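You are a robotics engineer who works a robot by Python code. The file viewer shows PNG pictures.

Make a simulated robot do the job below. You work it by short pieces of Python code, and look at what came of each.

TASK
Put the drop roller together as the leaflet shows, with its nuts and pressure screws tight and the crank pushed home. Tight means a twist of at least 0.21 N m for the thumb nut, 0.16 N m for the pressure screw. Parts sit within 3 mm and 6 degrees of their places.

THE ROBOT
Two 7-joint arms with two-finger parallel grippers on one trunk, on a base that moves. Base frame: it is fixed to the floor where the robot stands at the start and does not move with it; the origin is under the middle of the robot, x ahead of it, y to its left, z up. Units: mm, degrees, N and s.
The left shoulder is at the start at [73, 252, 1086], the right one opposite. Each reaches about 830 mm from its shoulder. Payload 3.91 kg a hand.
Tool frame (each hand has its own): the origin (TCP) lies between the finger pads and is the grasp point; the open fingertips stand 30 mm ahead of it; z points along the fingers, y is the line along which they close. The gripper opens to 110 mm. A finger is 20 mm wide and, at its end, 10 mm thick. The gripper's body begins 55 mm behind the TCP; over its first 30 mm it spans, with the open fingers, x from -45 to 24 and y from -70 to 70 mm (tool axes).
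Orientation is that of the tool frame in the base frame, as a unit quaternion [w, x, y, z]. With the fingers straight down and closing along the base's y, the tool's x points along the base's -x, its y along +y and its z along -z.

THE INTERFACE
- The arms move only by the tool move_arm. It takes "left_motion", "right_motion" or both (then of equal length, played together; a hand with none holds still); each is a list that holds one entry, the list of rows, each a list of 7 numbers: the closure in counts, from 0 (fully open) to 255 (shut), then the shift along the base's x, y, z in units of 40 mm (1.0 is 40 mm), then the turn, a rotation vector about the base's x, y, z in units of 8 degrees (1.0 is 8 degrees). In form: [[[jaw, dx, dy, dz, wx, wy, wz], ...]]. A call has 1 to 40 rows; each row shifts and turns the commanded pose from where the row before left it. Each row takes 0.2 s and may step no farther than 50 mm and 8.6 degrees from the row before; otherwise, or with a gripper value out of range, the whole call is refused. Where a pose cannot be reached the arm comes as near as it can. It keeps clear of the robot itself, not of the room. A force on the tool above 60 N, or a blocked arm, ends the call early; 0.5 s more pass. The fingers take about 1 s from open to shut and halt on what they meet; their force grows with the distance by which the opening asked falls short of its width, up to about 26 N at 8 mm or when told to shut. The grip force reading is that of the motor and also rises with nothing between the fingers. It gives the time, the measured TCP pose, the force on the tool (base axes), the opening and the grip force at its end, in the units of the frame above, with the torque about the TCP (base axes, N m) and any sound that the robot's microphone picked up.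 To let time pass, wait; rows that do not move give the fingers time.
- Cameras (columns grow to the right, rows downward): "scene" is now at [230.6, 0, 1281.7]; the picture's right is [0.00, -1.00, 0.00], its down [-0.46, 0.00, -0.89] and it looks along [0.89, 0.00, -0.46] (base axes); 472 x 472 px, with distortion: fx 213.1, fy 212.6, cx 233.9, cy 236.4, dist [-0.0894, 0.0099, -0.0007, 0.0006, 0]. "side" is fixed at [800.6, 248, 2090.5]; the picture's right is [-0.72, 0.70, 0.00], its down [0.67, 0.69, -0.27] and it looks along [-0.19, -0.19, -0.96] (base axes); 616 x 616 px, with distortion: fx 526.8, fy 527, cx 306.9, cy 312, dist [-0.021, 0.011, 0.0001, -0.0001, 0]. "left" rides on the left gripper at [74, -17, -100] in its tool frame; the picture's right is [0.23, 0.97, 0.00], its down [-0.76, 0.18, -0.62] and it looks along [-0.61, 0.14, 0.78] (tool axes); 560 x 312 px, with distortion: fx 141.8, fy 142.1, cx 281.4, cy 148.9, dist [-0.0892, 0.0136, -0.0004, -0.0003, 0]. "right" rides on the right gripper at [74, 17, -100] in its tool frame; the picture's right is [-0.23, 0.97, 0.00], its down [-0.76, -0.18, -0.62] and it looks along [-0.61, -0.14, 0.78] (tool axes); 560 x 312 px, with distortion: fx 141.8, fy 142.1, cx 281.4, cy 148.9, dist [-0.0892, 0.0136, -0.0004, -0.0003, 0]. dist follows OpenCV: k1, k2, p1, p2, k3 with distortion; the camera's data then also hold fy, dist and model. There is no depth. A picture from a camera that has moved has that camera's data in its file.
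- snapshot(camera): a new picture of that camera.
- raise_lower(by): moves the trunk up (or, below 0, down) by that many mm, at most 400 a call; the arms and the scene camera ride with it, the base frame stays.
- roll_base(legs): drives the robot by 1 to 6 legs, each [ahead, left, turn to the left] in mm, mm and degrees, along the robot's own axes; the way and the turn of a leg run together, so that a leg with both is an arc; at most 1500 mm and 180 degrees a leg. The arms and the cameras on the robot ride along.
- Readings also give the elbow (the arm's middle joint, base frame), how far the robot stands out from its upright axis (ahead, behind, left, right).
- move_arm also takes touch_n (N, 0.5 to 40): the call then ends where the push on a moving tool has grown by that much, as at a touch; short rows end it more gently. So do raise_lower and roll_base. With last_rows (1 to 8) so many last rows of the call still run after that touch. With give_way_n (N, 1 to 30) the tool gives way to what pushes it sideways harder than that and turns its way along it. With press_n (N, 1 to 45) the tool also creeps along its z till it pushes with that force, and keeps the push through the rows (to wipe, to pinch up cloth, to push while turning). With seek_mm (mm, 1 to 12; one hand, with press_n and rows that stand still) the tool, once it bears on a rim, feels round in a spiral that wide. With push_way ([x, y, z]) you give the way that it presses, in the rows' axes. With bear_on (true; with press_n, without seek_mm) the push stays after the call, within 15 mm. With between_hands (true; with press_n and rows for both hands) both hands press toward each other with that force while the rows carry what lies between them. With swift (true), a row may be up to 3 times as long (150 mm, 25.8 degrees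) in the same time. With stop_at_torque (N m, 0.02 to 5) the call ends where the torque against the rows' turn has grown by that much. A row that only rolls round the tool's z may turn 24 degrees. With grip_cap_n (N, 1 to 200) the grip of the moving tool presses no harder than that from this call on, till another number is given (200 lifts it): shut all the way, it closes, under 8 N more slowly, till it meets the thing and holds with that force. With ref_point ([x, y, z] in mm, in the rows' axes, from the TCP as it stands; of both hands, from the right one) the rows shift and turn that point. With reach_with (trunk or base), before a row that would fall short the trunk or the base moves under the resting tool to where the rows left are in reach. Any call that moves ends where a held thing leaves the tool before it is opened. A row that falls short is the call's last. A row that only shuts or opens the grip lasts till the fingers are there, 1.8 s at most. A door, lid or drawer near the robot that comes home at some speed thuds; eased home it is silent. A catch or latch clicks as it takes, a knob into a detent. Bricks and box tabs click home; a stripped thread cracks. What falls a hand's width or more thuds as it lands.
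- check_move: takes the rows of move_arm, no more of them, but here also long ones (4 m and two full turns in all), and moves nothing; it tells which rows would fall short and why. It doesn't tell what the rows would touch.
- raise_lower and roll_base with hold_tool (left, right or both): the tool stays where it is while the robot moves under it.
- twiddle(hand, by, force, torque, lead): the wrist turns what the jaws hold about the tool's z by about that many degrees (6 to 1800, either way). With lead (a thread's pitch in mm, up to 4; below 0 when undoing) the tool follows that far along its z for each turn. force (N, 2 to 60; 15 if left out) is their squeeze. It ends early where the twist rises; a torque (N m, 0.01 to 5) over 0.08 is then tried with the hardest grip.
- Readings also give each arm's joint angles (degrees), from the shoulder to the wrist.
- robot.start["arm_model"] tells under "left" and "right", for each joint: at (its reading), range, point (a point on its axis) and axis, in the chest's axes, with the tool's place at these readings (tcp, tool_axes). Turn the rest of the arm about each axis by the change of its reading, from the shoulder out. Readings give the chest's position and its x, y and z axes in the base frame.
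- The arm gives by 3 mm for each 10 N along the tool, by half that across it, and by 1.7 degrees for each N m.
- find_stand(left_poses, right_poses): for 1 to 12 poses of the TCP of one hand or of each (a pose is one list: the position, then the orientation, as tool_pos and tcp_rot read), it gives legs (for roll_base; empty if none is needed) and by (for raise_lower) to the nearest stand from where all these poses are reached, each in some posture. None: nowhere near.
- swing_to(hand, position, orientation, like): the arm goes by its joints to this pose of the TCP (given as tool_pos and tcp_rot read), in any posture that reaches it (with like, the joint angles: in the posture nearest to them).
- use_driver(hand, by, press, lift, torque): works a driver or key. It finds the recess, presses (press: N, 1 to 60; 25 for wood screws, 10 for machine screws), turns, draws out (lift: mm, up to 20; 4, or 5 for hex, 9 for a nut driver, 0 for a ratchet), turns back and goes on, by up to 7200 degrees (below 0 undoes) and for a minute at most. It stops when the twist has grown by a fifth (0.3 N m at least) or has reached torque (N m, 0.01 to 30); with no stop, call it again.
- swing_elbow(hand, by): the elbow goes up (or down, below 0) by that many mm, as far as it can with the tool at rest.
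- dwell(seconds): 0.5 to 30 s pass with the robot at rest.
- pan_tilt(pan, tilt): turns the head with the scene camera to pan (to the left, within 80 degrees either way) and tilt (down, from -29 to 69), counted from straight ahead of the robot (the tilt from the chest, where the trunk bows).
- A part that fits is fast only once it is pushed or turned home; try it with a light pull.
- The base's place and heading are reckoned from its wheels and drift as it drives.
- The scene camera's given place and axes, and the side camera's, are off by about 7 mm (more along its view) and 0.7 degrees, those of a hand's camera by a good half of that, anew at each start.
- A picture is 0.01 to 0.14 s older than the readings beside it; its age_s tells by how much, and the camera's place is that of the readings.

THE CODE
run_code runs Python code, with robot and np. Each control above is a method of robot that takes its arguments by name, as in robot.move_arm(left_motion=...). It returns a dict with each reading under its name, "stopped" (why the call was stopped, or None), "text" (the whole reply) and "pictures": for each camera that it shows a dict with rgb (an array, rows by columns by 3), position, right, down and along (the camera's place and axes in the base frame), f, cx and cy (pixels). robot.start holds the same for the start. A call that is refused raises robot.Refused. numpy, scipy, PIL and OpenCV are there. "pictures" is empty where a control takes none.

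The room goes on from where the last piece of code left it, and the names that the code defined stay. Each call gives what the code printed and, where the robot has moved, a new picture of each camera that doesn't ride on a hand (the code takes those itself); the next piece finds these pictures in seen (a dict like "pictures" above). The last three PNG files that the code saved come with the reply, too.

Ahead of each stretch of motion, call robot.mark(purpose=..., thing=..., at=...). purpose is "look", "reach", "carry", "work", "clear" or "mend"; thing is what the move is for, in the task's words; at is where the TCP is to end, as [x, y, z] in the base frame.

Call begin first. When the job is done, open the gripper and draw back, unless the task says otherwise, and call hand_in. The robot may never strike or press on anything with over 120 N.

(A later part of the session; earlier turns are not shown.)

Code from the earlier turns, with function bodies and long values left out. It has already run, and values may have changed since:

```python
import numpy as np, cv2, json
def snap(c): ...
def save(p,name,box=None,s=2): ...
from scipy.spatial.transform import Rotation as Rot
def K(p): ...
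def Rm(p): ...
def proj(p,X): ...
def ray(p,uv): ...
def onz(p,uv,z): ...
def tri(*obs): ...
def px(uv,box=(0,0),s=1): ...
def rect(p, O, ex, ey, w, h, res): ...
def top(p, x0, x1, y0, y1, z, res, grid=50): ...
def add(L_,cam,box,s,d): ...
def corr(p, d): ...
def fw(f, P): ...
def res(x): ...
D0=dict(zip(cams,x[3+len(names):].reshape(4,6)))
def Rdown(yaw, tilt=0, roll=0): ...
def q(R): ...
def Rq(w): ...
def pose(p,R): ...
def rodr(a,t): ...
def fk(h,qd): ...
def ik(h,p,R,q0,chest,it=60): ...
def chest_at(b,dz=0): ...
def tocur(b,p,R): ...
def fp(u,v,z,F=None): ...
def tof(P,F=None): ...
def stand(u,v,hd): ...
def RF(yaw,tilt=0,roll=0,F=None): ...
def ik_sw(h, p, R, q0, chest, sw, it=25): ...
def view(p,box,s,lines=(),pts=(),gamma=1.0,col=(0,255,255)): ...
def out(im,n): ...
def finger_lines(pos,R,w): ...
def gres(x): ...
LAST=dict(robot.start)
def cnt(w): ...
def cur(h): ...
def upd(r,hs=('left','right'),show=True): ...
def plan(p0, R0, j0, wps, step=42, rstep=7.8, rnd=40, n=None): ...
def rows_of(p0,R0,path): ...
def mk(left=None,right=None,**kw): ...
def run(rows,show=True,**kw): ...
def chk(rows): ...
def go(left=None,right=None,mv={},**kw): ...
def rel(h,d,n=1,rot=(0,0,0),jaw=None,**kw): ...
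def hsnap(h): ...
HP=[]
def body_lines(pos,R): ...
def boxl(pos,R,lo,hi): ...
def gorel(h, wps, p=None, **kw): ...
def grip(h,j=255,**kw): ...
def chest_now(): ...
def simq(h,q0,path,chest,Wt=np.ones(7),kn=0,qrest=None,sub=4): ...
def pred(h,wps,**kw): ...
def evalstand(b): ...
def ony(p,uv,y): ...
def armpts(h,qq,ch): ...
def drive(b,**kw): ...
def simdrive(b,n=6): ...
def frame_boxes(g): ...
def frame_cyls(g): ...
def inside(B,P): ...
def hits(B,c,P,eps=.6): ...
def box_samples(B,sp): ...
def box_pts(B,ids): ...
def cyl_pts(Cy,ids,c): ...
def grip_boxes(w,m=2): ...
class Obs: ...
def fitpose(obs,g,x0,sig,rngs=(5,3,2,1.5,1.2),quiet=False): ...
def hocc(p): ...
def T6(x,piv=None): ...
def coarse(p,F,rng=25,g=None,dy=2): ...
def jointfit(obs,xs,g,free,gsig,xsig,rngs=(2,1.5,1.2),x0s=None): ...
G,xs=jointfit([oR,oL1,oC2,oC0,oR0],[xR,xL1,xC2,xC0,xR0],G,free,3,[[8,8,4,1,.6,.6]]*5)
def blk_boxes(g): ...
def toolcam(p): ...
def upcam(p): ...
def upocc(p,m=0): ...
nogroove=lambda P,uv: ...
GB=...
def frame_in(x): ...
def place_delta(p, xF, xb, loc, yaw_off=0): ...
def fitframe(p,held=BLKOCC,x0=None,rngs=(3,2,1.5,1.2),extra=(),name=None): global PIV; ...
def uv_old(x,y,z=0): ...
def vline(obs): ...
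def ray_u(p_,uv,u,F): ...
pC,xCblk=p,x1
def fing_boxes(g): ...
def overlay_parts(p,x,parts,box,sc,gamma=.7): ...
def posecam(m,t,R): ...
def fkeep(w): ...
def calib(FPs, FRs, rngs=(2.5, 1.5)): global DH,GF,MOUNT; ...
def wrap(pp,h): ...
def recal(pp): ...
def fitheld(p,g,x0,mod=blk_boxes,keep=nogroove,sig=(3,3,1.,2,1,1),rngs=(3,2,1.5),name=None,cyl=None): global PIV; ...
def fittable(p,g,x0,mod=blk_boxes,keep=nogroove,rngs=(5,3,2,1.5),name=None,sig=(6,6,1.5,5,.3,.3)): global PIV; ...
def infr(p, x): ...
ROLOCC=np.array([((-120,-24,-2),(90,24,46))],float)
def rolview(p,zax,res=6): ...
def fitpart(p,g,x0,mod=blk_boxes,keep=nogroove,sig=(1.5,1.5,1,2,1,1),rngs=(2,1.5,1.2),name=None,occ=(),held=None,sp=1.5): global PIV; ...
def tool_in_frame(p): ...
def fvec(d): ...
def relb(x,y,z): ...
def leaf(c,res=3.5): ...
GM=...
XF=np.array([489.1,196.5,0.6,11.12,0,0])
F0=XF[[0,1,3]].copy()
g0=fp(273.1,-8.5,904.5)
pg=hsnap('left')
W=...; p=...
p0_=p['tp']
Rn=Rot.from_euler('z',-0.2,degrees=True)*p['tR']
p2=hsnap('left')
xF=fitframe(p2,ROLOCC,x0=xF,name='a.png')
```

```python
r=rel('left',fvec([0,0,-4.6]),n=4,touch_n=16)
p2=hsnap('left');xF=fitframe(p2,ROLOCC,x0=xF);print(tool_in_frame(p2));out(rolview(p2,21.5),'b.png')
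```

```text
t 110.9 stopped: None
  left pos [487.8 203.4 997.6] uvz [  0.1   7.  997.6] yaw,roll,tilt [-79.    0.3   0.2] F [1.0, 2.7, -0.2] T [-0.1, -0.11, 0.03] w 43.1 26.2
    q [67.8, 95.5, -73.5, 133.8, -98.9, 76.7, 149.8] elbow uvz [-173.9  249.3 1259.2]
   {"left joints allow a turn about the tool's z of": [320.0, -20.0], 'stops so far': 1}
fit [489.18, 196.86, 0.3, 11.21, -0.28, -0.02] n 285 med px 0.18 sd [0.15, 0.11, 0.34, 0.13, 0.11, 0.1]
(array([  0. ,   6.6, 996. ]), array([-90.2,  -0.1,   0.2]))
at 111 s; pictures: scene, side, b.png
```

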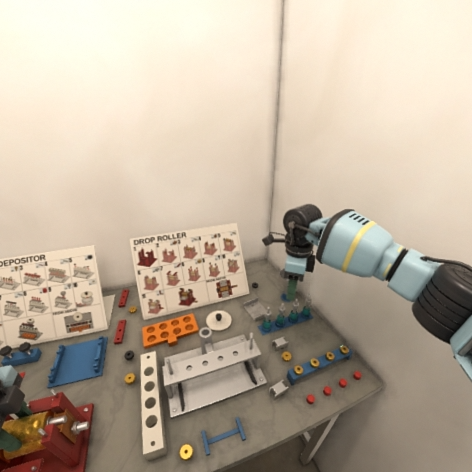

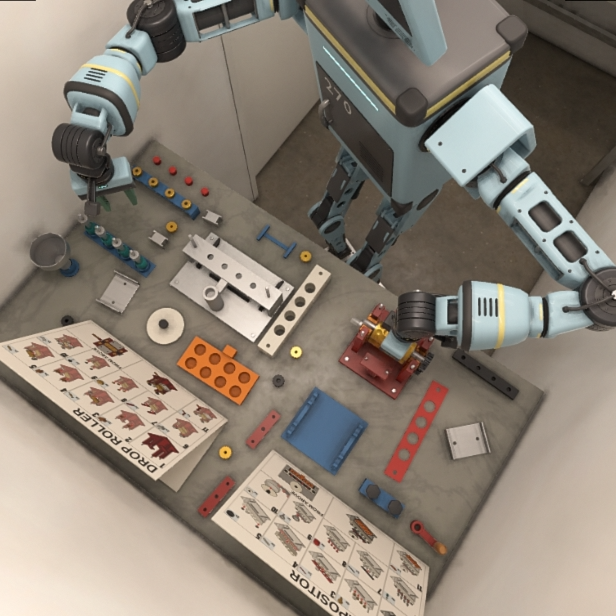

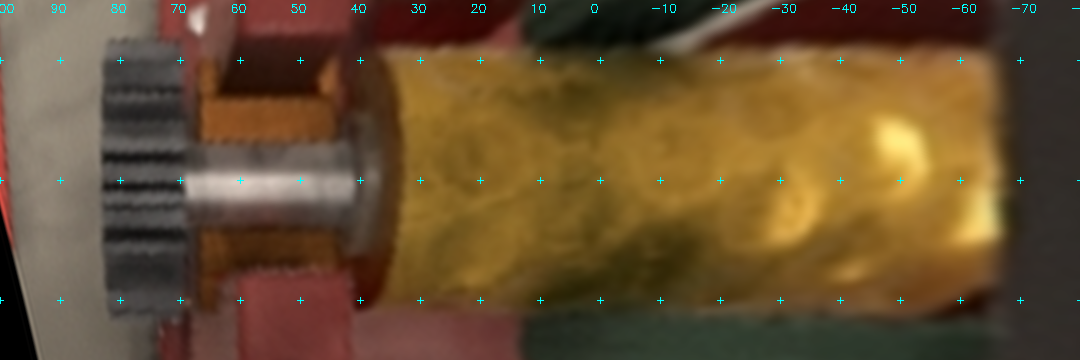

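```python
robot.mark(purpose='clear',thing='upper roller',at=fp(0,7,1065).tolist())
grip('left',cnt(56))
p2=hsnap('left');xF=fitframe(p2,ROLOCC,x0=xF);print(tool_in_frame(p2));out(rolview(p2,21.5),'b.png')
pk=relb(600,180,1094);hd=LAST['robot x, y, heading'][2]
W=[(fp(0,7,1075),),(pk,Rdown(hd+205),cnt(50))]
pred('left',W)
r=go(left=W,rnd=25)
bR=stand(-318,-205,25);simdrive(bR,7)
pl=hsnap('left');save(pl,'a.png',s=2.5)
```

```text
t 112.4 stopped: None
  left pos [487.7 203.3 998. ] uvz [ -0.1   6.9 998. ] yaw,roll,tilt [-79.1   0.2   0.1] F [0.1, -0.1, 0.2] T [0.02, -0.01, -0.01] w 56.3 0.1
    q [67.7, 95.5, -73.3, 133.8, -98.6, 76.9, 149.6] elbow uvz [-173.9  249.3 1259.2]
   {'left_mean force': [0.25, -0.1, -3.31], 'right_mean force': [0.23, 0.09, 0.07], "left joints allow a turn about the tool's z of": [320.0, -20.0], 'stops so far': 1}
fit [488.67, 195.7, 0.93, 11.15, 0.0, -0.22] n 286 med px 0.2 sd [0.16, 0.11, 0.33, 0.14, 0.13, 0.1]
(array([ -0.3,   6.5, 996.5]), array([-90.2,  -0. ,   0.2]))
left elbow v range -100.0 253.0 z min 1204.0 end [  39.8  -99.8 1233.6] q end [  94.8   18.6  -72.6   56.9 -102.7  100.7   61.4] margin [75. 42. 74.  9. 61. 11. 23.]
t 116.6 stopped: None
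  left pos [ 781.7  -88.9 1087.8] uvz [ 232.1 -336.5 1087.8] yaw,roll,tilt [-163.9   -0.1   -0.2] F [-0.5, -0.9, 0.0] T [0.0, -0.01, 0.01] w 50.1 0.1
    q [94.1, 18.5, -72.1, 56.8, -103.7, 100.5, 61.3] elbow uvz [  39.9 -100.  1231.1]
   {"left joints allow a turn about the tool's z of": [230.0, -110.0], 'stops so far': 1}
L tcp [ 232.1 -336.5 1087.8] el [  39.9 -100.  1231.1] R tcp [ 106.5 -648.  1083.3] el [-190.1 -726.5 1245.2]
L tcp [ 249.  -243.2 1087.8] el [  27.5  -33.9 1231.1] R tcp [ 165.3 -568.5 1083.3] el [-118.4 -685.1 1245.2]
L tcp [ 253.6 -148.5 1087.8] el [   6.6   30.  1231.1] R tcp [ 213.2 -482.  1083.3] el [ -52.8 -634.7 1245.2]
L tcp [ 245.8  -54.1 1087.8] el [ -22.4   90.6 1231.1] R tcp [ 249.4 -389.9 1083.3] el [   5.6 -576.2 1245.2]
L tcp [ 225.7   38.5 1087.8] el [ -59.2  146.9 1231.1] R tcp [ 273.2 -294.  1083.3] el [  55.9 -510.5 1245.2]
L tcp [ 193.6  127.7 1087.8] el [-102.9  197.9 1231.1] R tcp [ 284.2 -195.7 1083.3] el [  97.1 -438.8 1245.2]
L tcp [ 150.2  212.  1087.8] el [-153.   242.7 1231.1] R tcp [ 282.3  -96.8 1083.3] el [ 128.6 -362.3 1245.2]
at 117 s; pictures: scene, side, b.png, a.png
```

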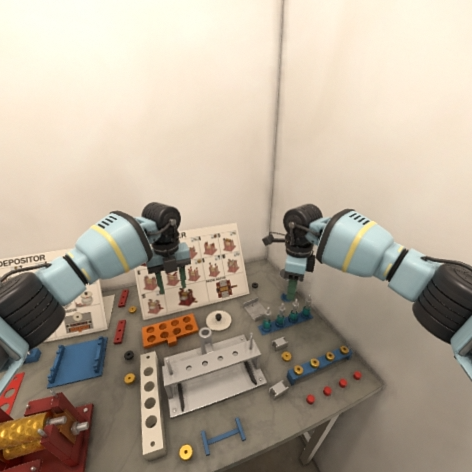

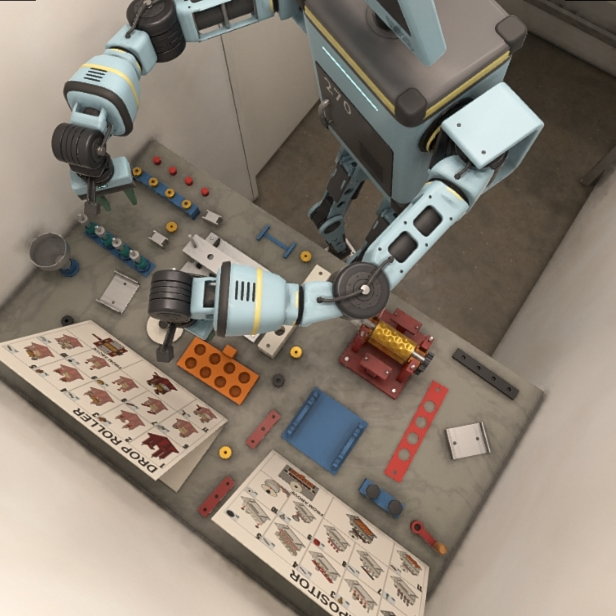

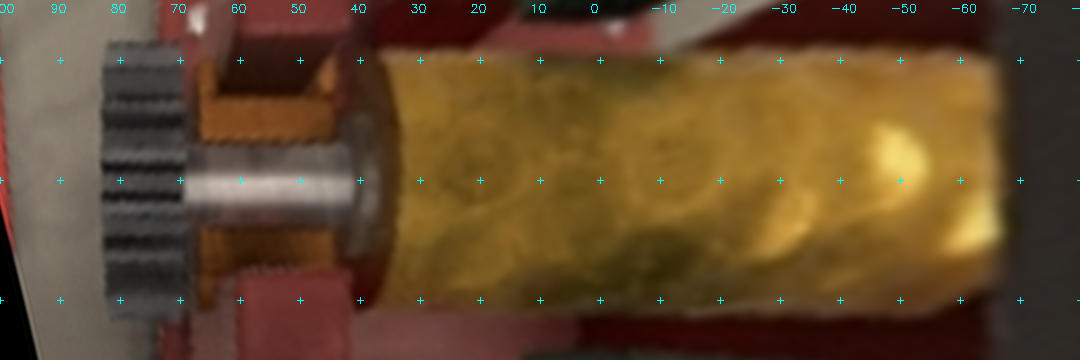

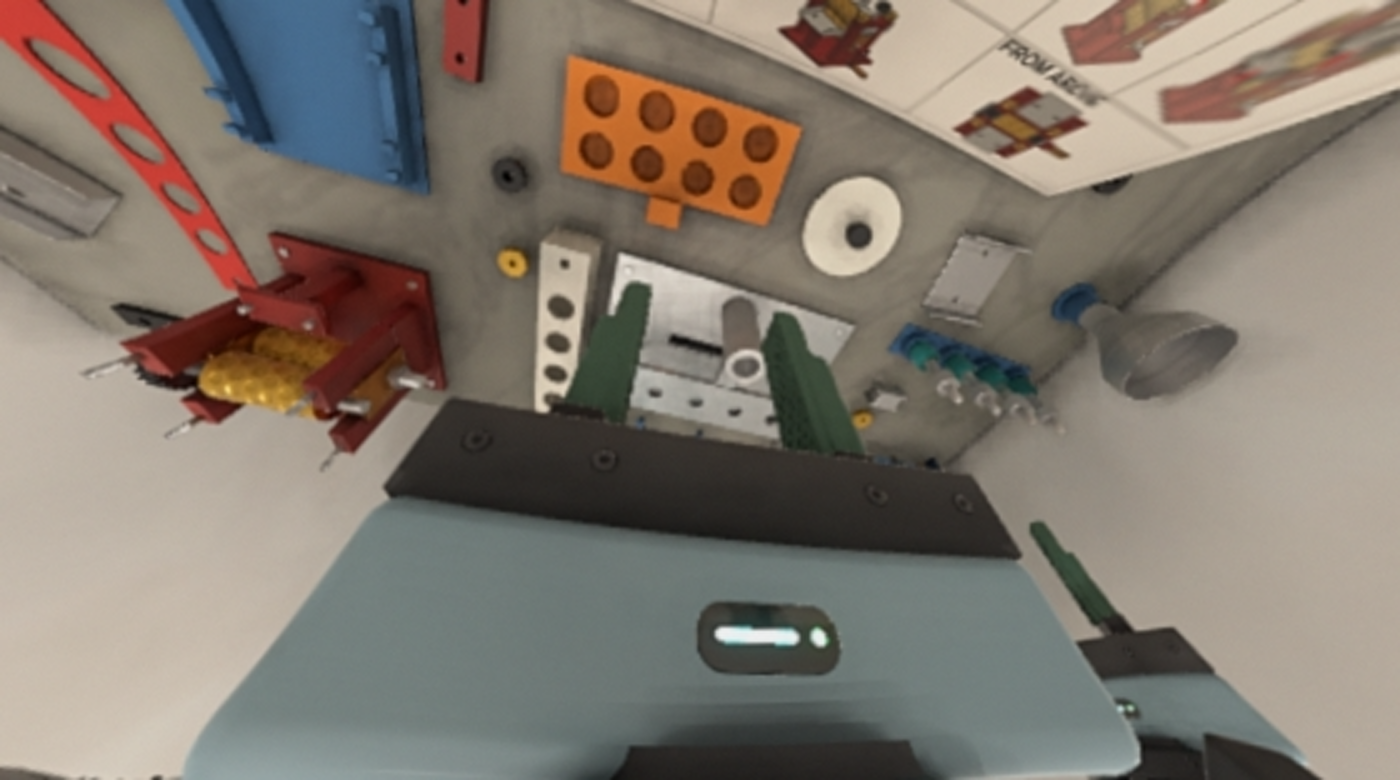

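```python
ug1=uv_old(691.5,-402);ug2=uv_old(556.5,-351.2);print(ug1,ug2)
W=[(fp(ug1[0]+3,ug1[1]-3,990),RF(-92),cnt(40)),(fp(ug1[0],ug1[1],938),RF(-89.3))]
pred('right',W+[(fp(ug1[0],ug1[1],893),)])
robot.mark(purpose='reach',thing='grey top block',at=fp(ug1[0],ug1[1],894).tolist())
r=go(right=W,rnd=25)
p=hsnap('right');save(p,'a.png',s=2.5)
allkeep=lambda P,uv:(np.abs(P[:,0])>8.5)|(P[:,2]>5)
GT=dict(GB,H=20)
c0=fp(ug1[0],ug1[1],851.5);xg=fittable(p,GT,[*c0,F0[2]-89.3,0,0],keep=allkeep,rngs=(7,5,3,2,1.5),name='b.png',sig=(8,8,1,5,.2,.2));print(p['tp'],tof(xg[:3]))
```

```text
[  88.3 -624.7    0. ] [ -34.8 -549.5    0. ]
right elbow v range -731.0 -712.0 z min 1152.0 end [-199.4 -712.3 1152.1] q end [  81.6   18.   -87.9   59.6 -103.2   78.3  -68.2] margin [ 74.  41.  59.  58.  61.  20. 104.]
t 118.8 stopped: None
  right pos [ 695.6 -399.3  939.3] uvz [  87.7 -624.4  939.3] yaw,roll,tilt [-78.   -0.1  -0.3] F [0.2, 0.2, 0.6] T [0.0, 0.0, -0.01] w 39.9 0.1
    q [85.4, 20.2, -86.5, 64.3, -101.2, 82.8, -66.5] elbow uvz [-199.  -725.4 1172.5]
   {"right joints allow a turn about the tool's z of": [240.0, -100.0], 'stops so far': 1}
fit [695.96, -398.56, 855.96, -77.44, 0.04, -0.02] n 211 med px 0.15 sd [0.13, 0.54, 1.29, 0.41, 0.23, 0.2]
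[ 695.8 -401.9  938.5] [  88.2 -623.8  856. ]
at 119 s; pictures: scene, side, a.png, b.png
```

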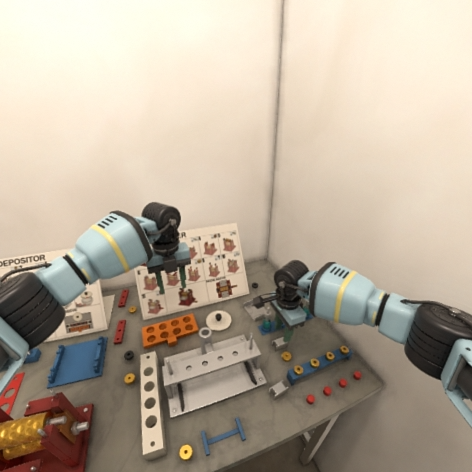

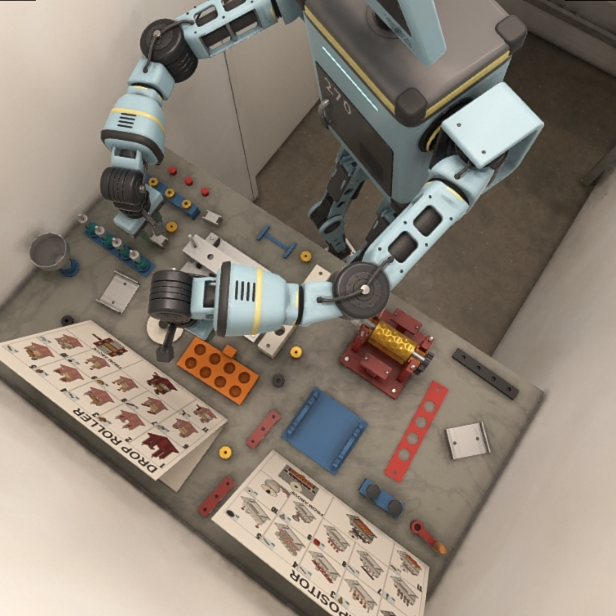

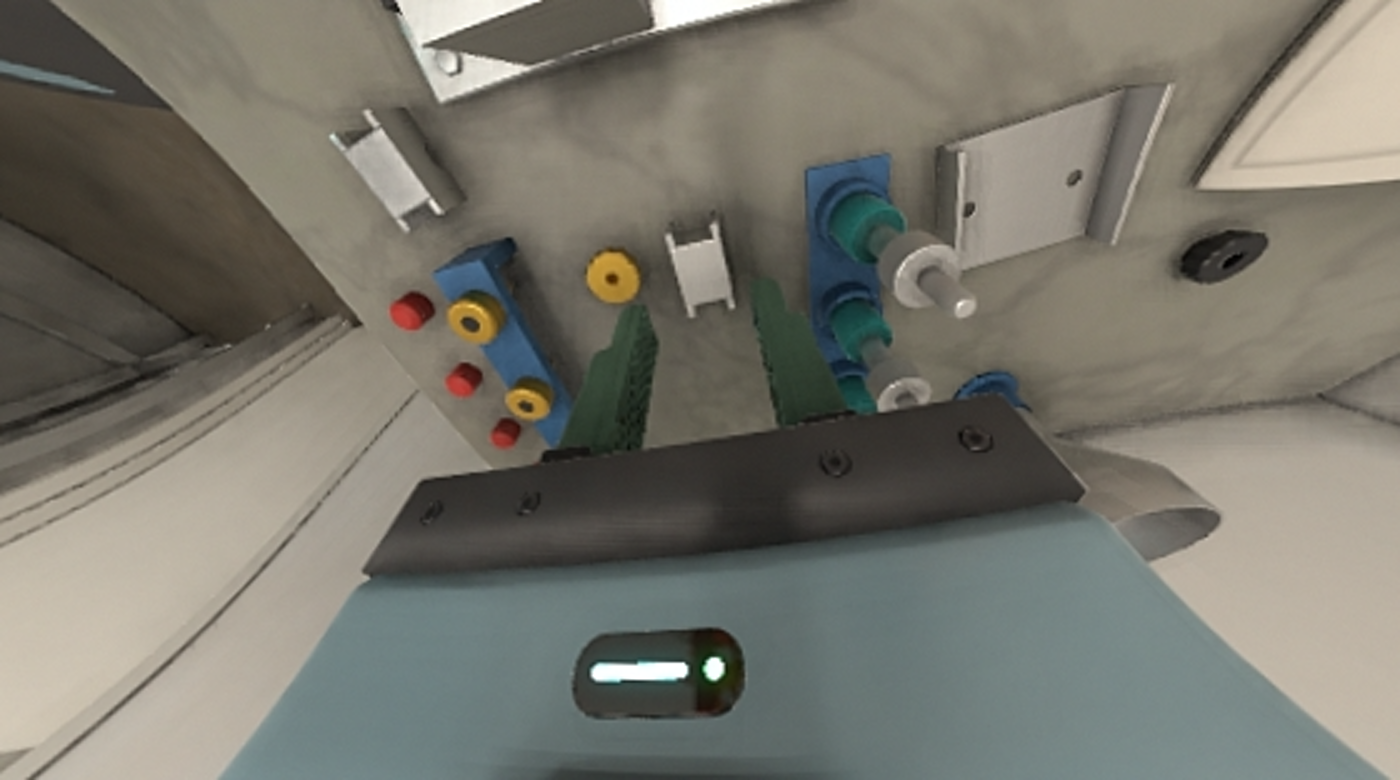

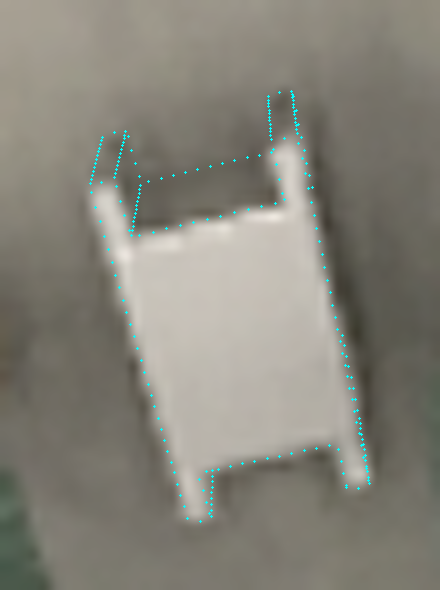

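```python
PIV=(0,0,0);pG=p
def tab(p_,xF_,uv,yaw):
    c=fw([xF_[0],xF_[1],xF_[3]],[uv[0],uv[1],851.3])[0];return [*c,xF_[3]+yaw,0,0]
XR1=[496.14,191.45,1.9,9.83,0,0];XO=[492.4,196.1,1,11.0,0,0]
ob=[Obs(pG,blk_boxes,None,hocc(pG),1.5,allkeep),Obs(pG,blk_boxes,None,hocc(pG),1.5,allkeep),Obs(pC,blk_boxes,None,hocc(pC),1.5,allkeep),Obs(HP[0],blk_boxes,None,hocc(HP[0]),1.5,allkeep),Obs(HP[1],blk_boxes,None,hocc(HP[1]),1.5,allkeep)]
x0s=[[696,-400,851.3,-77.5,0,0],tab(pG,XF,ug2,-82),tab(pC,XR1,ug1,-89),[562.5,-352,851.3,-71,0,0],[562.5,-352,851.3,-71,0,0]]
xs=[fitpose([o],dict(GT,H=21),x,[5,5,.3,4,.1,.1],rngs=(4,3,2,1.5),quiet=True) for o,x in zip(ob,x0s)]
for x in xs: x[2]=851.3
GT,xs=jointfit(ob,xs,dict(GT,H=21),['H','bl','bw','fl','fi'],np.array([3,.4,.3,.4,.4]),[[4,4,.4,3,.1,.1]]*5,rngs=(2,1.5,1.2))
ims=[o.draw(GT,*T6(x),sc=7) for o,x in zip(ob,xs)];Hh=max(i.shape[0] for i in ims)
out(np.hstack([np.pad(i,((0,Hh-i.shape[0]),(0,0),(0,0))) for i in ims]),'a.png');xg=xs[0]
```

```text
{'H': 22.78, 'bl': 15.3, 'bw': 12.01, 'fl': 21.87, 'fi': 8.88}
[695.93, -399.38, 851.32, -77.4, 0.01, -0.01] 0.14
[559.54, -350.22, 848.88, -70.51, 0.01, 0.02] 0.1
[692.21, -407.83, 851.24, -78.3, -0.02, 0.02] 0.14
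[562.19, -350.46, 851.33, -70.55, 0.01, 0.0] 0.1
[562.99, -349.65, 852.12, -70.36, 0.01, -0.01] 0.11
at 119 s; pictures: a.png
```

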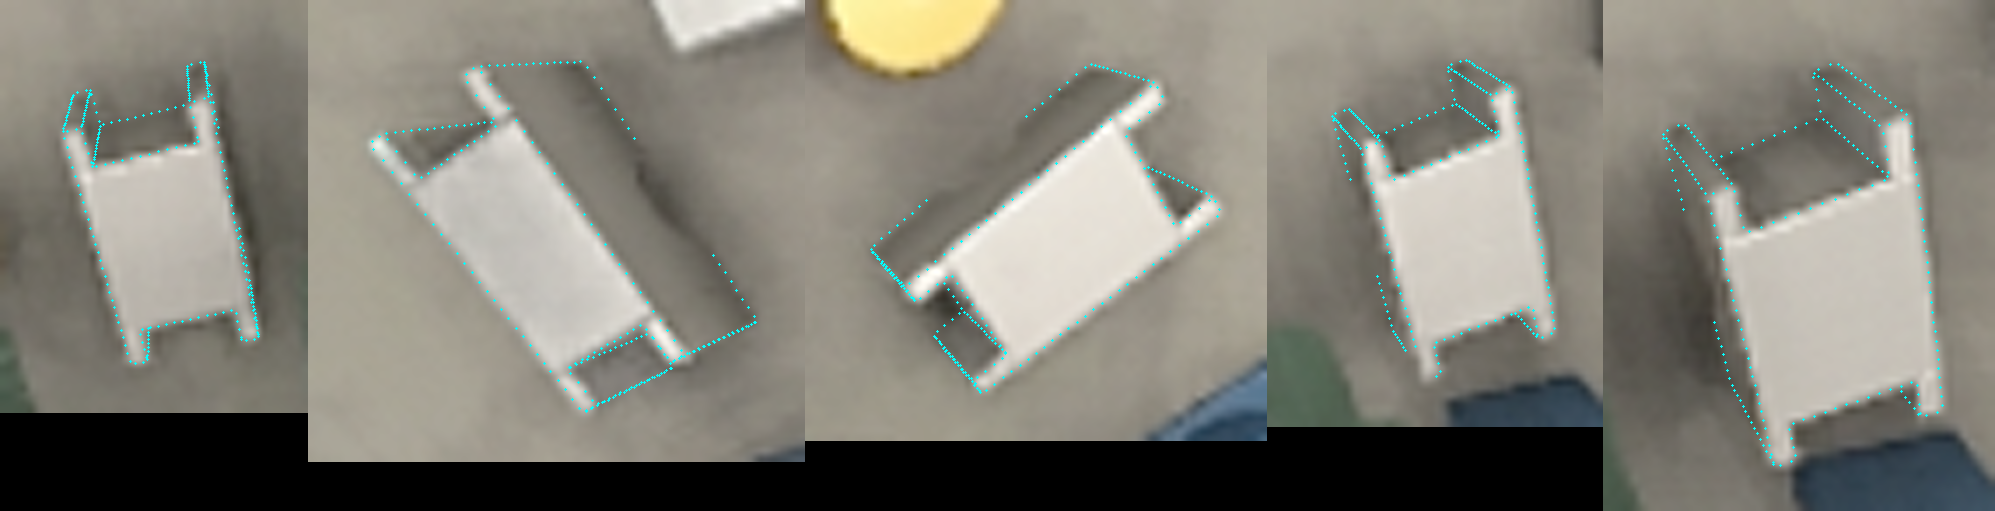

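```python
g0=np.array([696.2,-399.4,896]);Rg=Rdown(-77.4)
gorel('right',[(g0+[0,0,20],Rg,cnt(36)),(g0,)],pG,step=22,rnd=10)
grip('right')
if 22<LAST['right_gripper_width']<26:
    robot.mark(purpose='carry',thing='grey top block',at=fp(0,62,1030).tolist())
    hd=LAST['robot x, y, heading'][2]
    W=[(g0+[0,0,110],),(relb(520,-120,1085),Rdown(hd-45))]
    pred('right',W)
    r=go(right=W,rnd=30)
    bR=stand(-363,-197,22);simdrive(bR,7)
    p=hsnap('right');xb=fitheld(p,GT,[0,0,-44.7,0,0,0],keep=allkeep,name='b.png')
```

```text
t 119.9 stopped: None
  right pos [ 697.6 -398.4  896.8] uvz [  89.9 -623.9  896.8] yaw,roll,tilt [-77.8   0.1   0.3] F [0.2, -1.0, -0.5] T [0.01, 0.02, -0.02] w 36.1 0.1
    q [82.0, 18.0, -88.0, 60.0, -103.3, 78.6, -68.2] elbow uvz [-197.4 -712.5 1151.9]
   {"right joints allow a turn about the tool's z of": [260.0, -100.0], 'stops so far': 1}
t 120.5 stopped: None
  right pos [ 697.5 -398.3  896.9] uvz [  89.8 -623.8  896.9] yaw,roll,tilt [-77.3   0.1   0.3] F [-0.1, -0.9, 0.6] T [0.03, 0.0, 0.02] w 23.6 25.7
    q [82.1, 18.0, -88.0, 60.0, -103.3, 78.6, -68.5] elbow uvz [-197.4 -712.5 1151.9]
   {'left_mean force': [0.47, 0.46, 0.0], 'right_mean force': [0.14, -0.1, 0.48], "right joints allow a turn about the tool's z of": [260.0, -100.0], 'stops so far': 1}
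right elbow v range -751.0 -717.0 z min 1163.0 end [-209.5 -750.9 1242.2] q end [ 97.1  25.1 -82.1  82.4 -93.2  96.4 -77.8] margin [73. 42. 59. 60. 61. 19. 94.]
t 122.5 stopped: None
  right pos [ 655.8 -374.  1084.3] uvz [  53.5 -591.9 1084.3] yaw,roll,tilt [-54.1   0.2   0. ] F [0.7, -0.2, -1.1] T [0.01, 0.02, -0.02] w 23.6 26.3
    q [97.2, 25.2, -82.0, 82.8, -93.3, 96.5, -77.7] elbow uvz [-209.8 -752.4 1240.4]
   {"right joints allow a turn about the tool's z of": [250.0, -90.0], 'stops so far': 1}
L tcp [ 232.  -336.6 1087.9] el [  41.5  -99.7 1225.9] R tcp [  53.5 -591.9 1084.3] el [-209.8 -752.4 1240.4]
L tcp [ 242.2 -244.8 1087.9] el [  24.1  -33.  1225.9] R tcp [  96.2 -520.1 1084.3] el [-145.6 -711.5 1240.4]
L tcp [ 241.  -152.5 1087.9] el [  -1.3   31.1 1225.9] R tcp [ 129.8 -443.6 1084.3] el [ -86.8 -663.1 1240.4]
L tcp [ 228.6  -61.1 1087.9] el [ -34.4   91.5 1225.9] R tcp [ 153.8 -363.5 1084.3] el [ -34.4 -607.9 1240.4]
L tcp [ 205.1   28.2 1087.9] el [ -74.6  147.5 1225.9] R tcp [ 167.8 -281.1 1084.3] el [  10.9 -546.6 1240.4]
L tcp [ 170.9  113.9 1087.9] el [-121.3  198.2 1225.9] R tcp [ 171.7 -197.6 1084.3] el [  48.4 -480.3 1240.4]
L tcp [ 126.4  194.8 1087.9] el [-173.9  242.7 1225.9] R tcp [ 165.3 -114.3 1084.3] el [  77.5 -409.9 1240.4]
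fit [0.22, -0.65, -46.2, -1.19, -0.43, -1.05] n 209 med px 0.19 sd [0.61, 0.26, 0.91, 0.45, 0.86, 0.74]
at 122 s; pictures: scene, side, b.png
```

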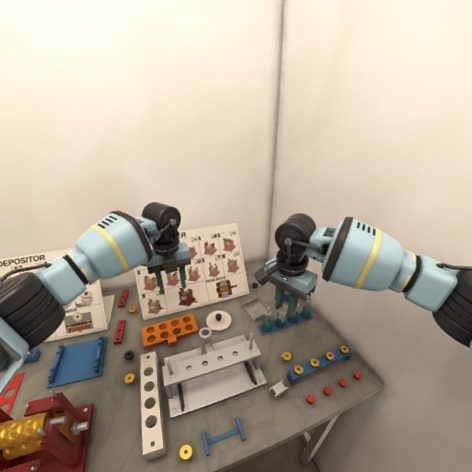

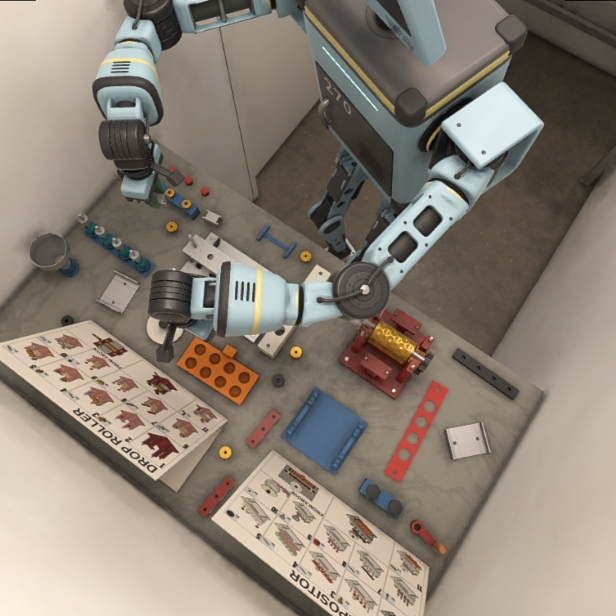

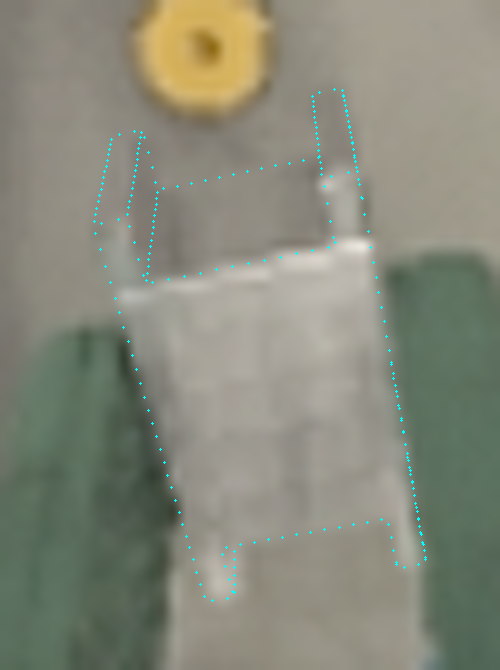

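```python
import inspect
s=snap('side');c=snap('scene')
save(s,'a.png',s=2);save(c,'b.png',s=2)
print(G,GT,GB,GM)
print({k:v for k,v in LAST.items() if k not in('text','pictures')})
```

```text
{'su': 70.37459939136747, 'sv': 66.00811371181902, 'zs': 863.2379829930285, 'bu': 84.51589293415765, 'bv': 79.65610234611009, 'zb': 860.1666359776387, 'pi': 16.59576593619962, 'po': 45.3519141880016, 'vc': 62.0, 'w': 7.366819476253392, 'zp': 995.1541502172639, 'stu': 35.8828756958039, 'zst': 1021.3619935644061, 'bi': 46.350511402481864, 'bo': 77.12621535489718, 'bw': 33.7074314073825, 'zbr': 941.6695961069935, 'pu': 61.84762658281264, 'pv': 27.220325395018747, 'zpin': 950.1530318997028, 'zsill': 905.5, 'zt': 850.1594747823667, 'sr': 2.567944278383521, 'cu': 7.866142763086085, 'cv': 11.29635739027409, 'ccu': 62.14914851607254, 'bt': 4.0} {'bl': 15.299749161659797, 'bw': 12.00736423811899, 'fl': 21.867496611782634, 'fi': 8.878091893130923, 'H': 22.78472732585028} {'bl': 15.35818385525406, 'bw': 11.777628272299243, 'fl': 22.06493638474195, 'fi': 8.888667272477393, 'H': 20.826221337601908} {'bl': 15.35818385525406, 'bw': 11.777628272299243, 'fl': 22.06493638474195, 'fi': 8.888667272477393, 'H': 43.0}
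{'stopped': None, 'time': 122.5, 'left_tool_pos': [781.7, -89.0, 1087.9], 'left_tcp_rot': [-0.001, 0.99, 0.14, 0.002], 'left_wrist_force': [0.3, -1.1, -0.4], 'left_torque': [-0.01, 0.04, 0.0], 'left_gripper_width': 50.1, 'left_grip_force': 0.0, 'left_joint angles': [94.1, 18.5, -72.1, 56.8, -103.7, 100.5, 61.3], 'left_elbow': [549.0, 106.7, 1225.9], 'right_tool_pos': [655.8, -374.0, 1084.3], 'right_tcp_rot': [0.001, 0.455, 0.891, 0.001], 'right_wrist_force': [0.7, -0.2, -1.1], 'right_torque': [0.01, 0.02, -0.02], 'right_gripper_width': 23.6, 'right_grip_force': 26.3, 'right_joint angles': [97.2, 25.2, -82.0, 82.8, -93.3, 96.5, -77.7], 'right_elbow': [428.3, -582.2, 1240.4], 'trunk travel left (down, up)': [-504.0, 10.0], 'robot x, y, heading': [160.4, -172.8, -9.0], 'stands out': [683.0, 280.0, 408.0, 438.0], 'chest position': [155.9, -167.2, 1255.6], 'chest axes': [[0.9737, -0.1533, -0.1687], [0.1556, 0.9878, 0.0], [0.1667, -0.0263, 0.9857]], 'head pan, tilt': [0.0, 27.1], 'arm_model': {'left': {'at': [146.42, 41.37, -62.55, 119.25, -47.54, 115.16, -87.23], 'range': [[-66.0, 170.0], [-23.0, 147.0], [-147.0, 147.0], [2.0, 144.0], [-164.0, 164.0], [-115.0, 115.0], [-172.0, 172.0]], 'point': [[20.0, 182.0, 0.0], [20.0, 252.0, 0.0], [61.4, 318.0, 62.4], [156.4, 452.0, 230.4], [141.3, 370.7, 291.4], [88.0, 181.8, 363.1], [116.2, 181.8, 315.9]], 'axis': [[0.0, -1.0, 0.0], [-0.8331, 0.0, 0.5531], [-0.4151, -0.6609, -0.6252], [0.9078, -0.346, -0.237], [0.2549, 0.904, -0.3434], [0.8585, -0.0481, 0.5105], [-0.5111, 0.0002, 0.8595]], 'slides': [False, False, False, False, False, False, False], 'tcp': [185.2, 181.8, 199.8], 'tool_axes': [[-0.8595, -0.0001, -0.5111], [0.0, 1.0, -0.0003], [0.5111, -0.0002, -0.8595]]}, 'right': {'at': [150.46, 25.23, -66.56, 102.95, -52.03, 115.15, -87.7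], 'range': [[-66.0, 170.0], [-23.0, 147.0], [-147.0, 147.0], [2.0, 144.0], [-164.0, 164.0], [-115.0, 115.0], [-172.0, 172.0]], 'point': [[20.0, -182.0, 0.0], [20.0, -252.0, 0.0], [64.5, -294.6, 78.6], [163.8, -369.0, 278.0], [151.3, -287.0, 338.7], [99.2, -98.0, 411.0], [127.4, -98.0, 363.8]], 'axis': [[0.0, -1.0, 0.0], [0.87, 0.0, -0.493], [0.446, -0.4263, 0.787], [-0.8818, -0.3598, 0.3048], [-0.2493, 0.9044, 0.3464], [-0.8581, -0.0405, -0.5118], [0.5123, 0.0002, -0.8588]], 'slides': [False, False, False, False, False, False, False], 'tcp': [196.6, -98.0, 247.9], 'tool_axes': [[-0.8588, -0.0004, -0.5123], [-0.0004, 1.0, 0.0], [0.5123, 0.0002, -0.8588]]}}, "right joints allow a turn about the tool's z of": [250.0, -90.0], 'left_mean force': [0.47, 0.46, 0.0], 'right_mean force': [0.14, -0.1, 0.48], "left joints allow a turn about the tool's z of": [230.0, -110.0], 'the left forearm leant on something, up to 23 N': '', 'stops so far': 1, 'stopped (left hand)': 'the arm was blocked (forearm on something outside); the commanded pose is now the measured one', 'stopped in row 10 (right hand)': "the force on the tool changed by as much as was asked; the commanded pose now lies on the row's line, as far along as the tool got", 'stopped in row 11 (right hand)': "the force on the tool changed by as much as was asked; the commanded pose now lies on the row's line, as far along as the tool got", 'stopped in row 21 (right hand)': "the force on the tool changed by as much as was asked; the commanded pose now lies on the row's line, as far along as the tool got", 'stopped in row 18 (left hand)': "the force on the tool changed by as much as was asked; the commanded pose now lies on the row's line, as far along as the tool got", 'stopped in row 24 (left hand)': "the force on the tool changed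 by as much as was asked; the commanded pose now lies on the row's line, as far along as the tool got", 'stopped in row 16 (left hand)': "the force on the tool changed by as much as was asked; the commanded pose now lies on the row's line, as far along as the tool got"}
at 122 s; pictures: a.png, b.png
```

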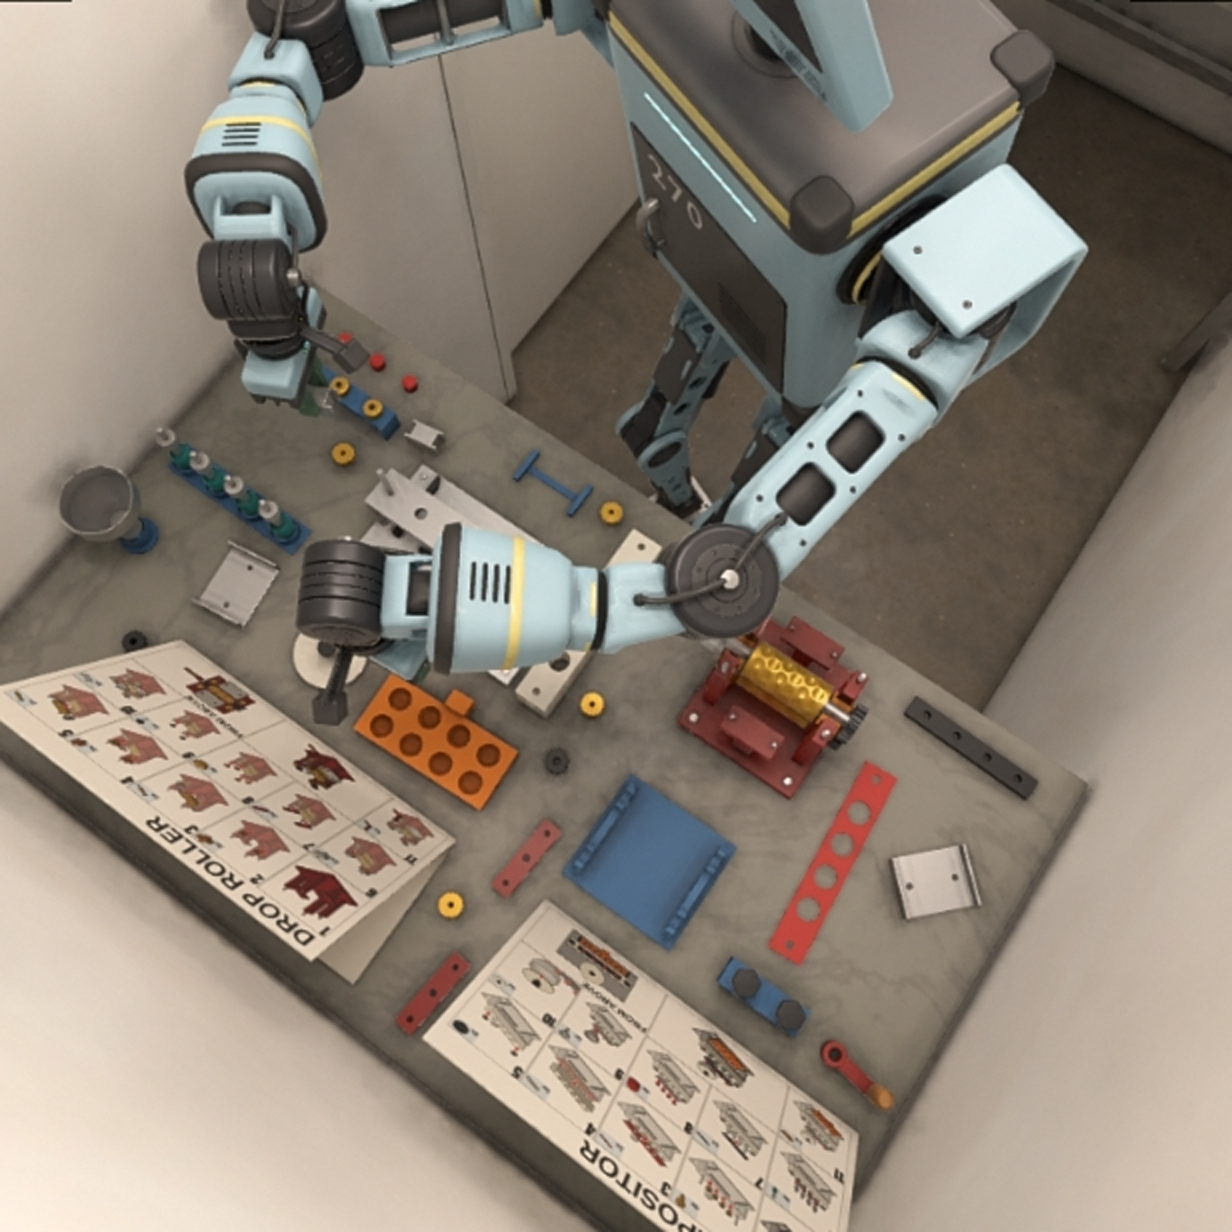

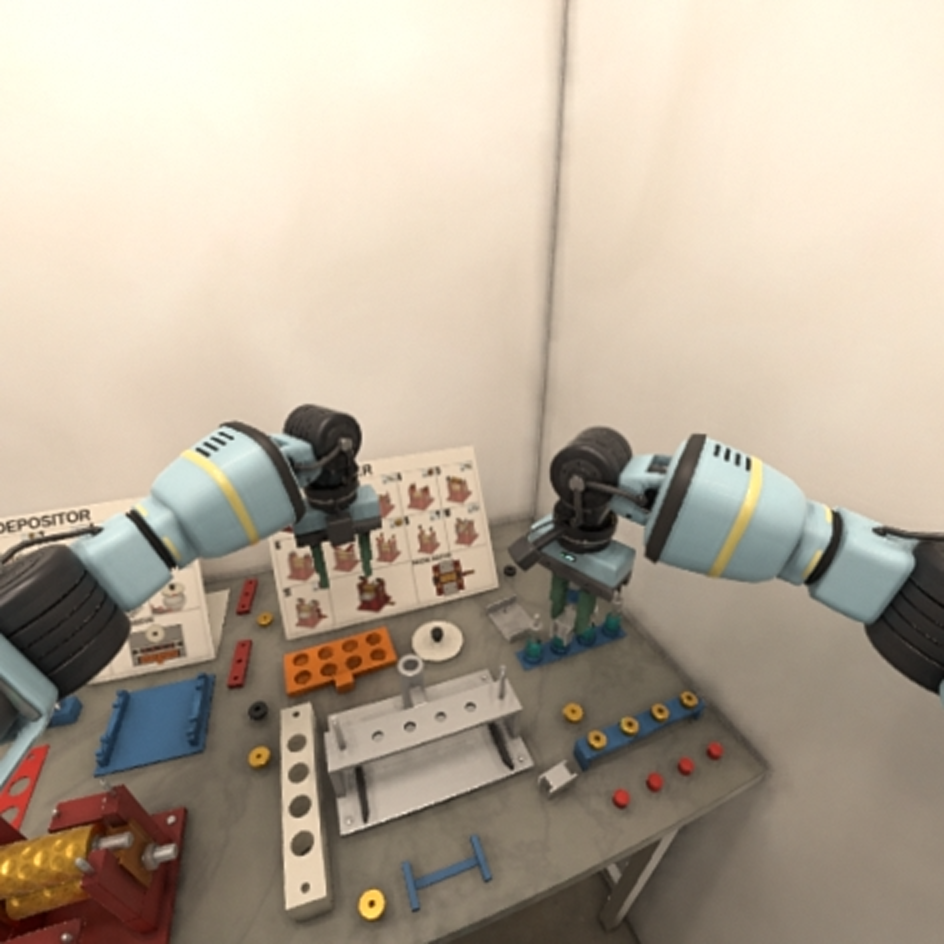

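```python
simdrive(bR)
```

```text
L tcp [ 232.  -336.6 1087.9] el [  41.5  -99.7 1225.9] R tcp [  53.5 -591.9 1084.3] el [-209.8 -752.4 1240.4]
L tcp [ 242.9 -226.4 1087.9] el [  19.6  -19.9 1225.9] R tcp [ 103.7 -505.1 1084.3] el [-133.4 -702.4 1240.4]
L tcp [ 237.4 -115.8 1087.9] el [ -13.7   55.7 1225.9] R tcp [ 140.6 -411.9 1084.3] el [ -65.  -641.8 1240.4]
L tcp [ 215.8   -7.1 1087.9] el [ -57.7  125.7 1225.9] R tcp [ 163.4 -314.3 1084.3] el [  -6.3 -571.8 1240.4]
L tcp [ 178.5   97.1 1087.9] el [-111.5  188.5 1225.9] R tcp [ 171.7 -214.4 1084.3] el [  41.6 -493.9 1240.4]
L tcp [ 126.4  194.8 1087.9] el [-173.9  242.7 1225.9] R tcp [ 165.3 -114.3 1084.3] el [  77.5 -409.9 1240.4]
at 122 s; pictures: none, as the robot has not moved
```

```python
robot.mark(purpose='carry',thing='grey top block',at=fp(0,62,1050).round().tolist())
r=drive(bR)
c=corr(snap('scene'),D0['scene']);pr=hsnap('right');pl=hsnap('left')
Fc=coarse(c,F0,rng=25,dy=3);print(Fc)
save(c,'a.png',s=2);save(pr,'b.png',s=2)
```

```text
t 125.0 stopped: None
  left pos [ 589.7  402.3 1087.5] uvz [ 138.4  182.5 1087.5] yaw,roll,tilt [-123.    -0.1   -0.3] F [-0.7, 0.7, -0.2] T [0.04, 0.02, 0.04] w 50.1 0.1
    q [94.1, 18.6, -72.0, 56.9, -103.6, 100.4, 61.2] elbow uvz [-165.8  232.5 1227.4]
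  right pos [ 679.7  101.8 1084.7] uvz [ 168.8 -129.7 1084.7] yaw,roll,tilt [-13.3   0.    0.1] F [-0.6, -0.1, -1.7] T [0.03, 0.02, 0.02] w 23.6 25.8
    q [97.2, 25.1, -82.0, 82.7, -93.3, 96.5, -77.6] elbow uvz [  75.  -419.5 1241.3]
   {'stops so far': 1}
base [174.1, -65.9, 31.8] wanted [170.9 -66.8  33.1]
[492.1 186.5  10.1]
at 125 s; pictures: scene, side, a.png, b.png
```

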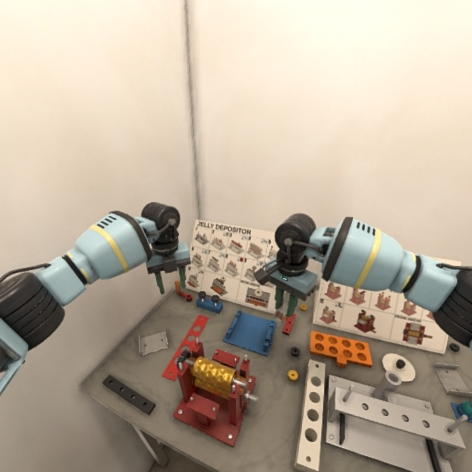

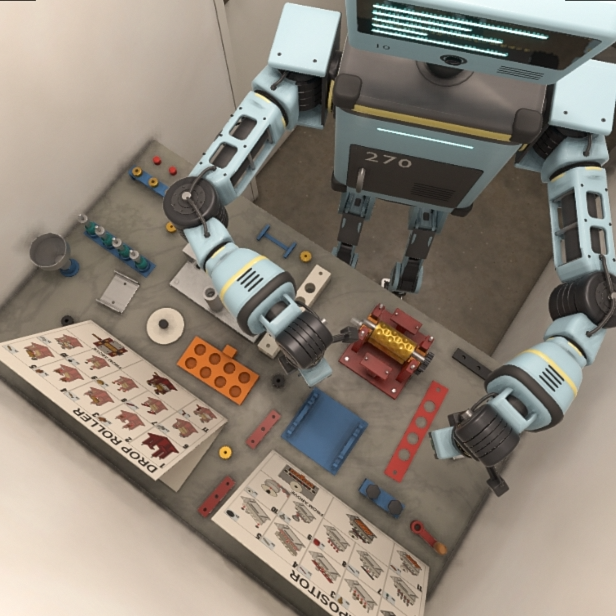

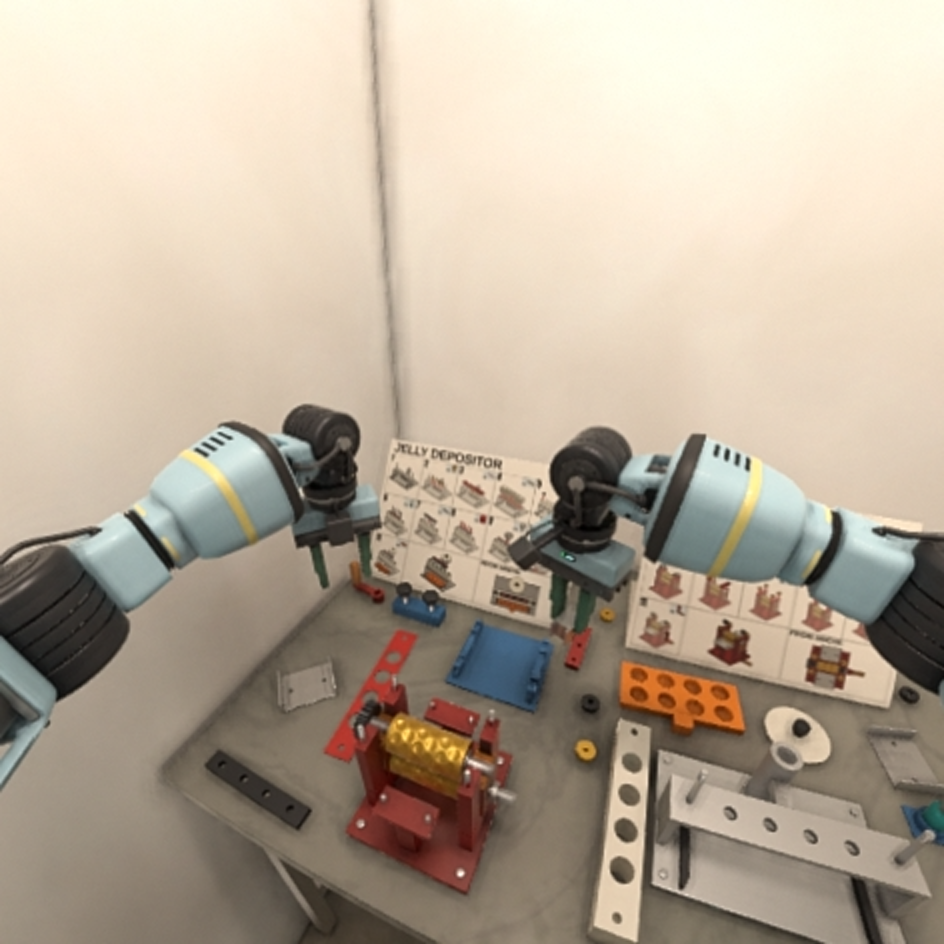

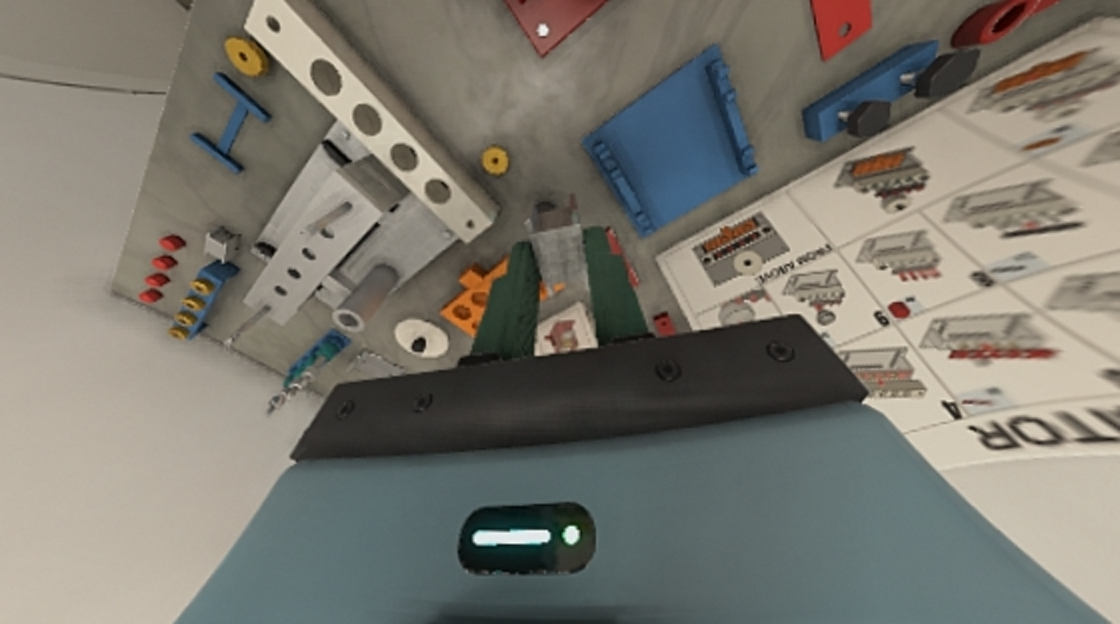

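```python
def fitscene(c,Fc,name=None):
    global PIV;PIV=(0,0,980)
    o=Obs(c,frame_boxes,frame_cyls,[])
    x=fitpose([o],G,[Fc[0],Fc[1],0,Fc[2],0,0],[8,8,3,1.5,.3,.3],rngs=(3,2,1.5,1.2))
    if name: out(o.draw(G,*T6(x)),name)
    return x
x=fitscene(c,Fc,'a.png')
XF=np.array([x[0],x[1],1.0,x[3],0,0]);F0=XF[[0,1,3]]
print(tof(cur('left')[0]),tof(LAST['left_elbow']))
W=[(fp(60,0,1084),RF(-10)),(fp(0,62,1052),RF(0))]
pred('right',W);print(chk(mk(right=W)))
```

```text
fit [490.91, 185.69, 0.76, 9.93, -0.11, -0.04] n 1130 med px 0.18 sd [0.36, 0.34, 0.86, 0.14, 0.17, 0.14]
[ 134.7  196.3 1087.5] [-170.5  240.  1227.4]
right elbow v range -399.0 -244.0 z min 1227.0 end [  33.7 -244.4 1226.9] q end [ 95.1  -4.6 -85.8  75.6 -95.6  93.4 -78.2] margin [73. 18. 61. 60. 68. 18. 94.]
every row is in reach
at 125 s; pictures: scene, side, a.png
```

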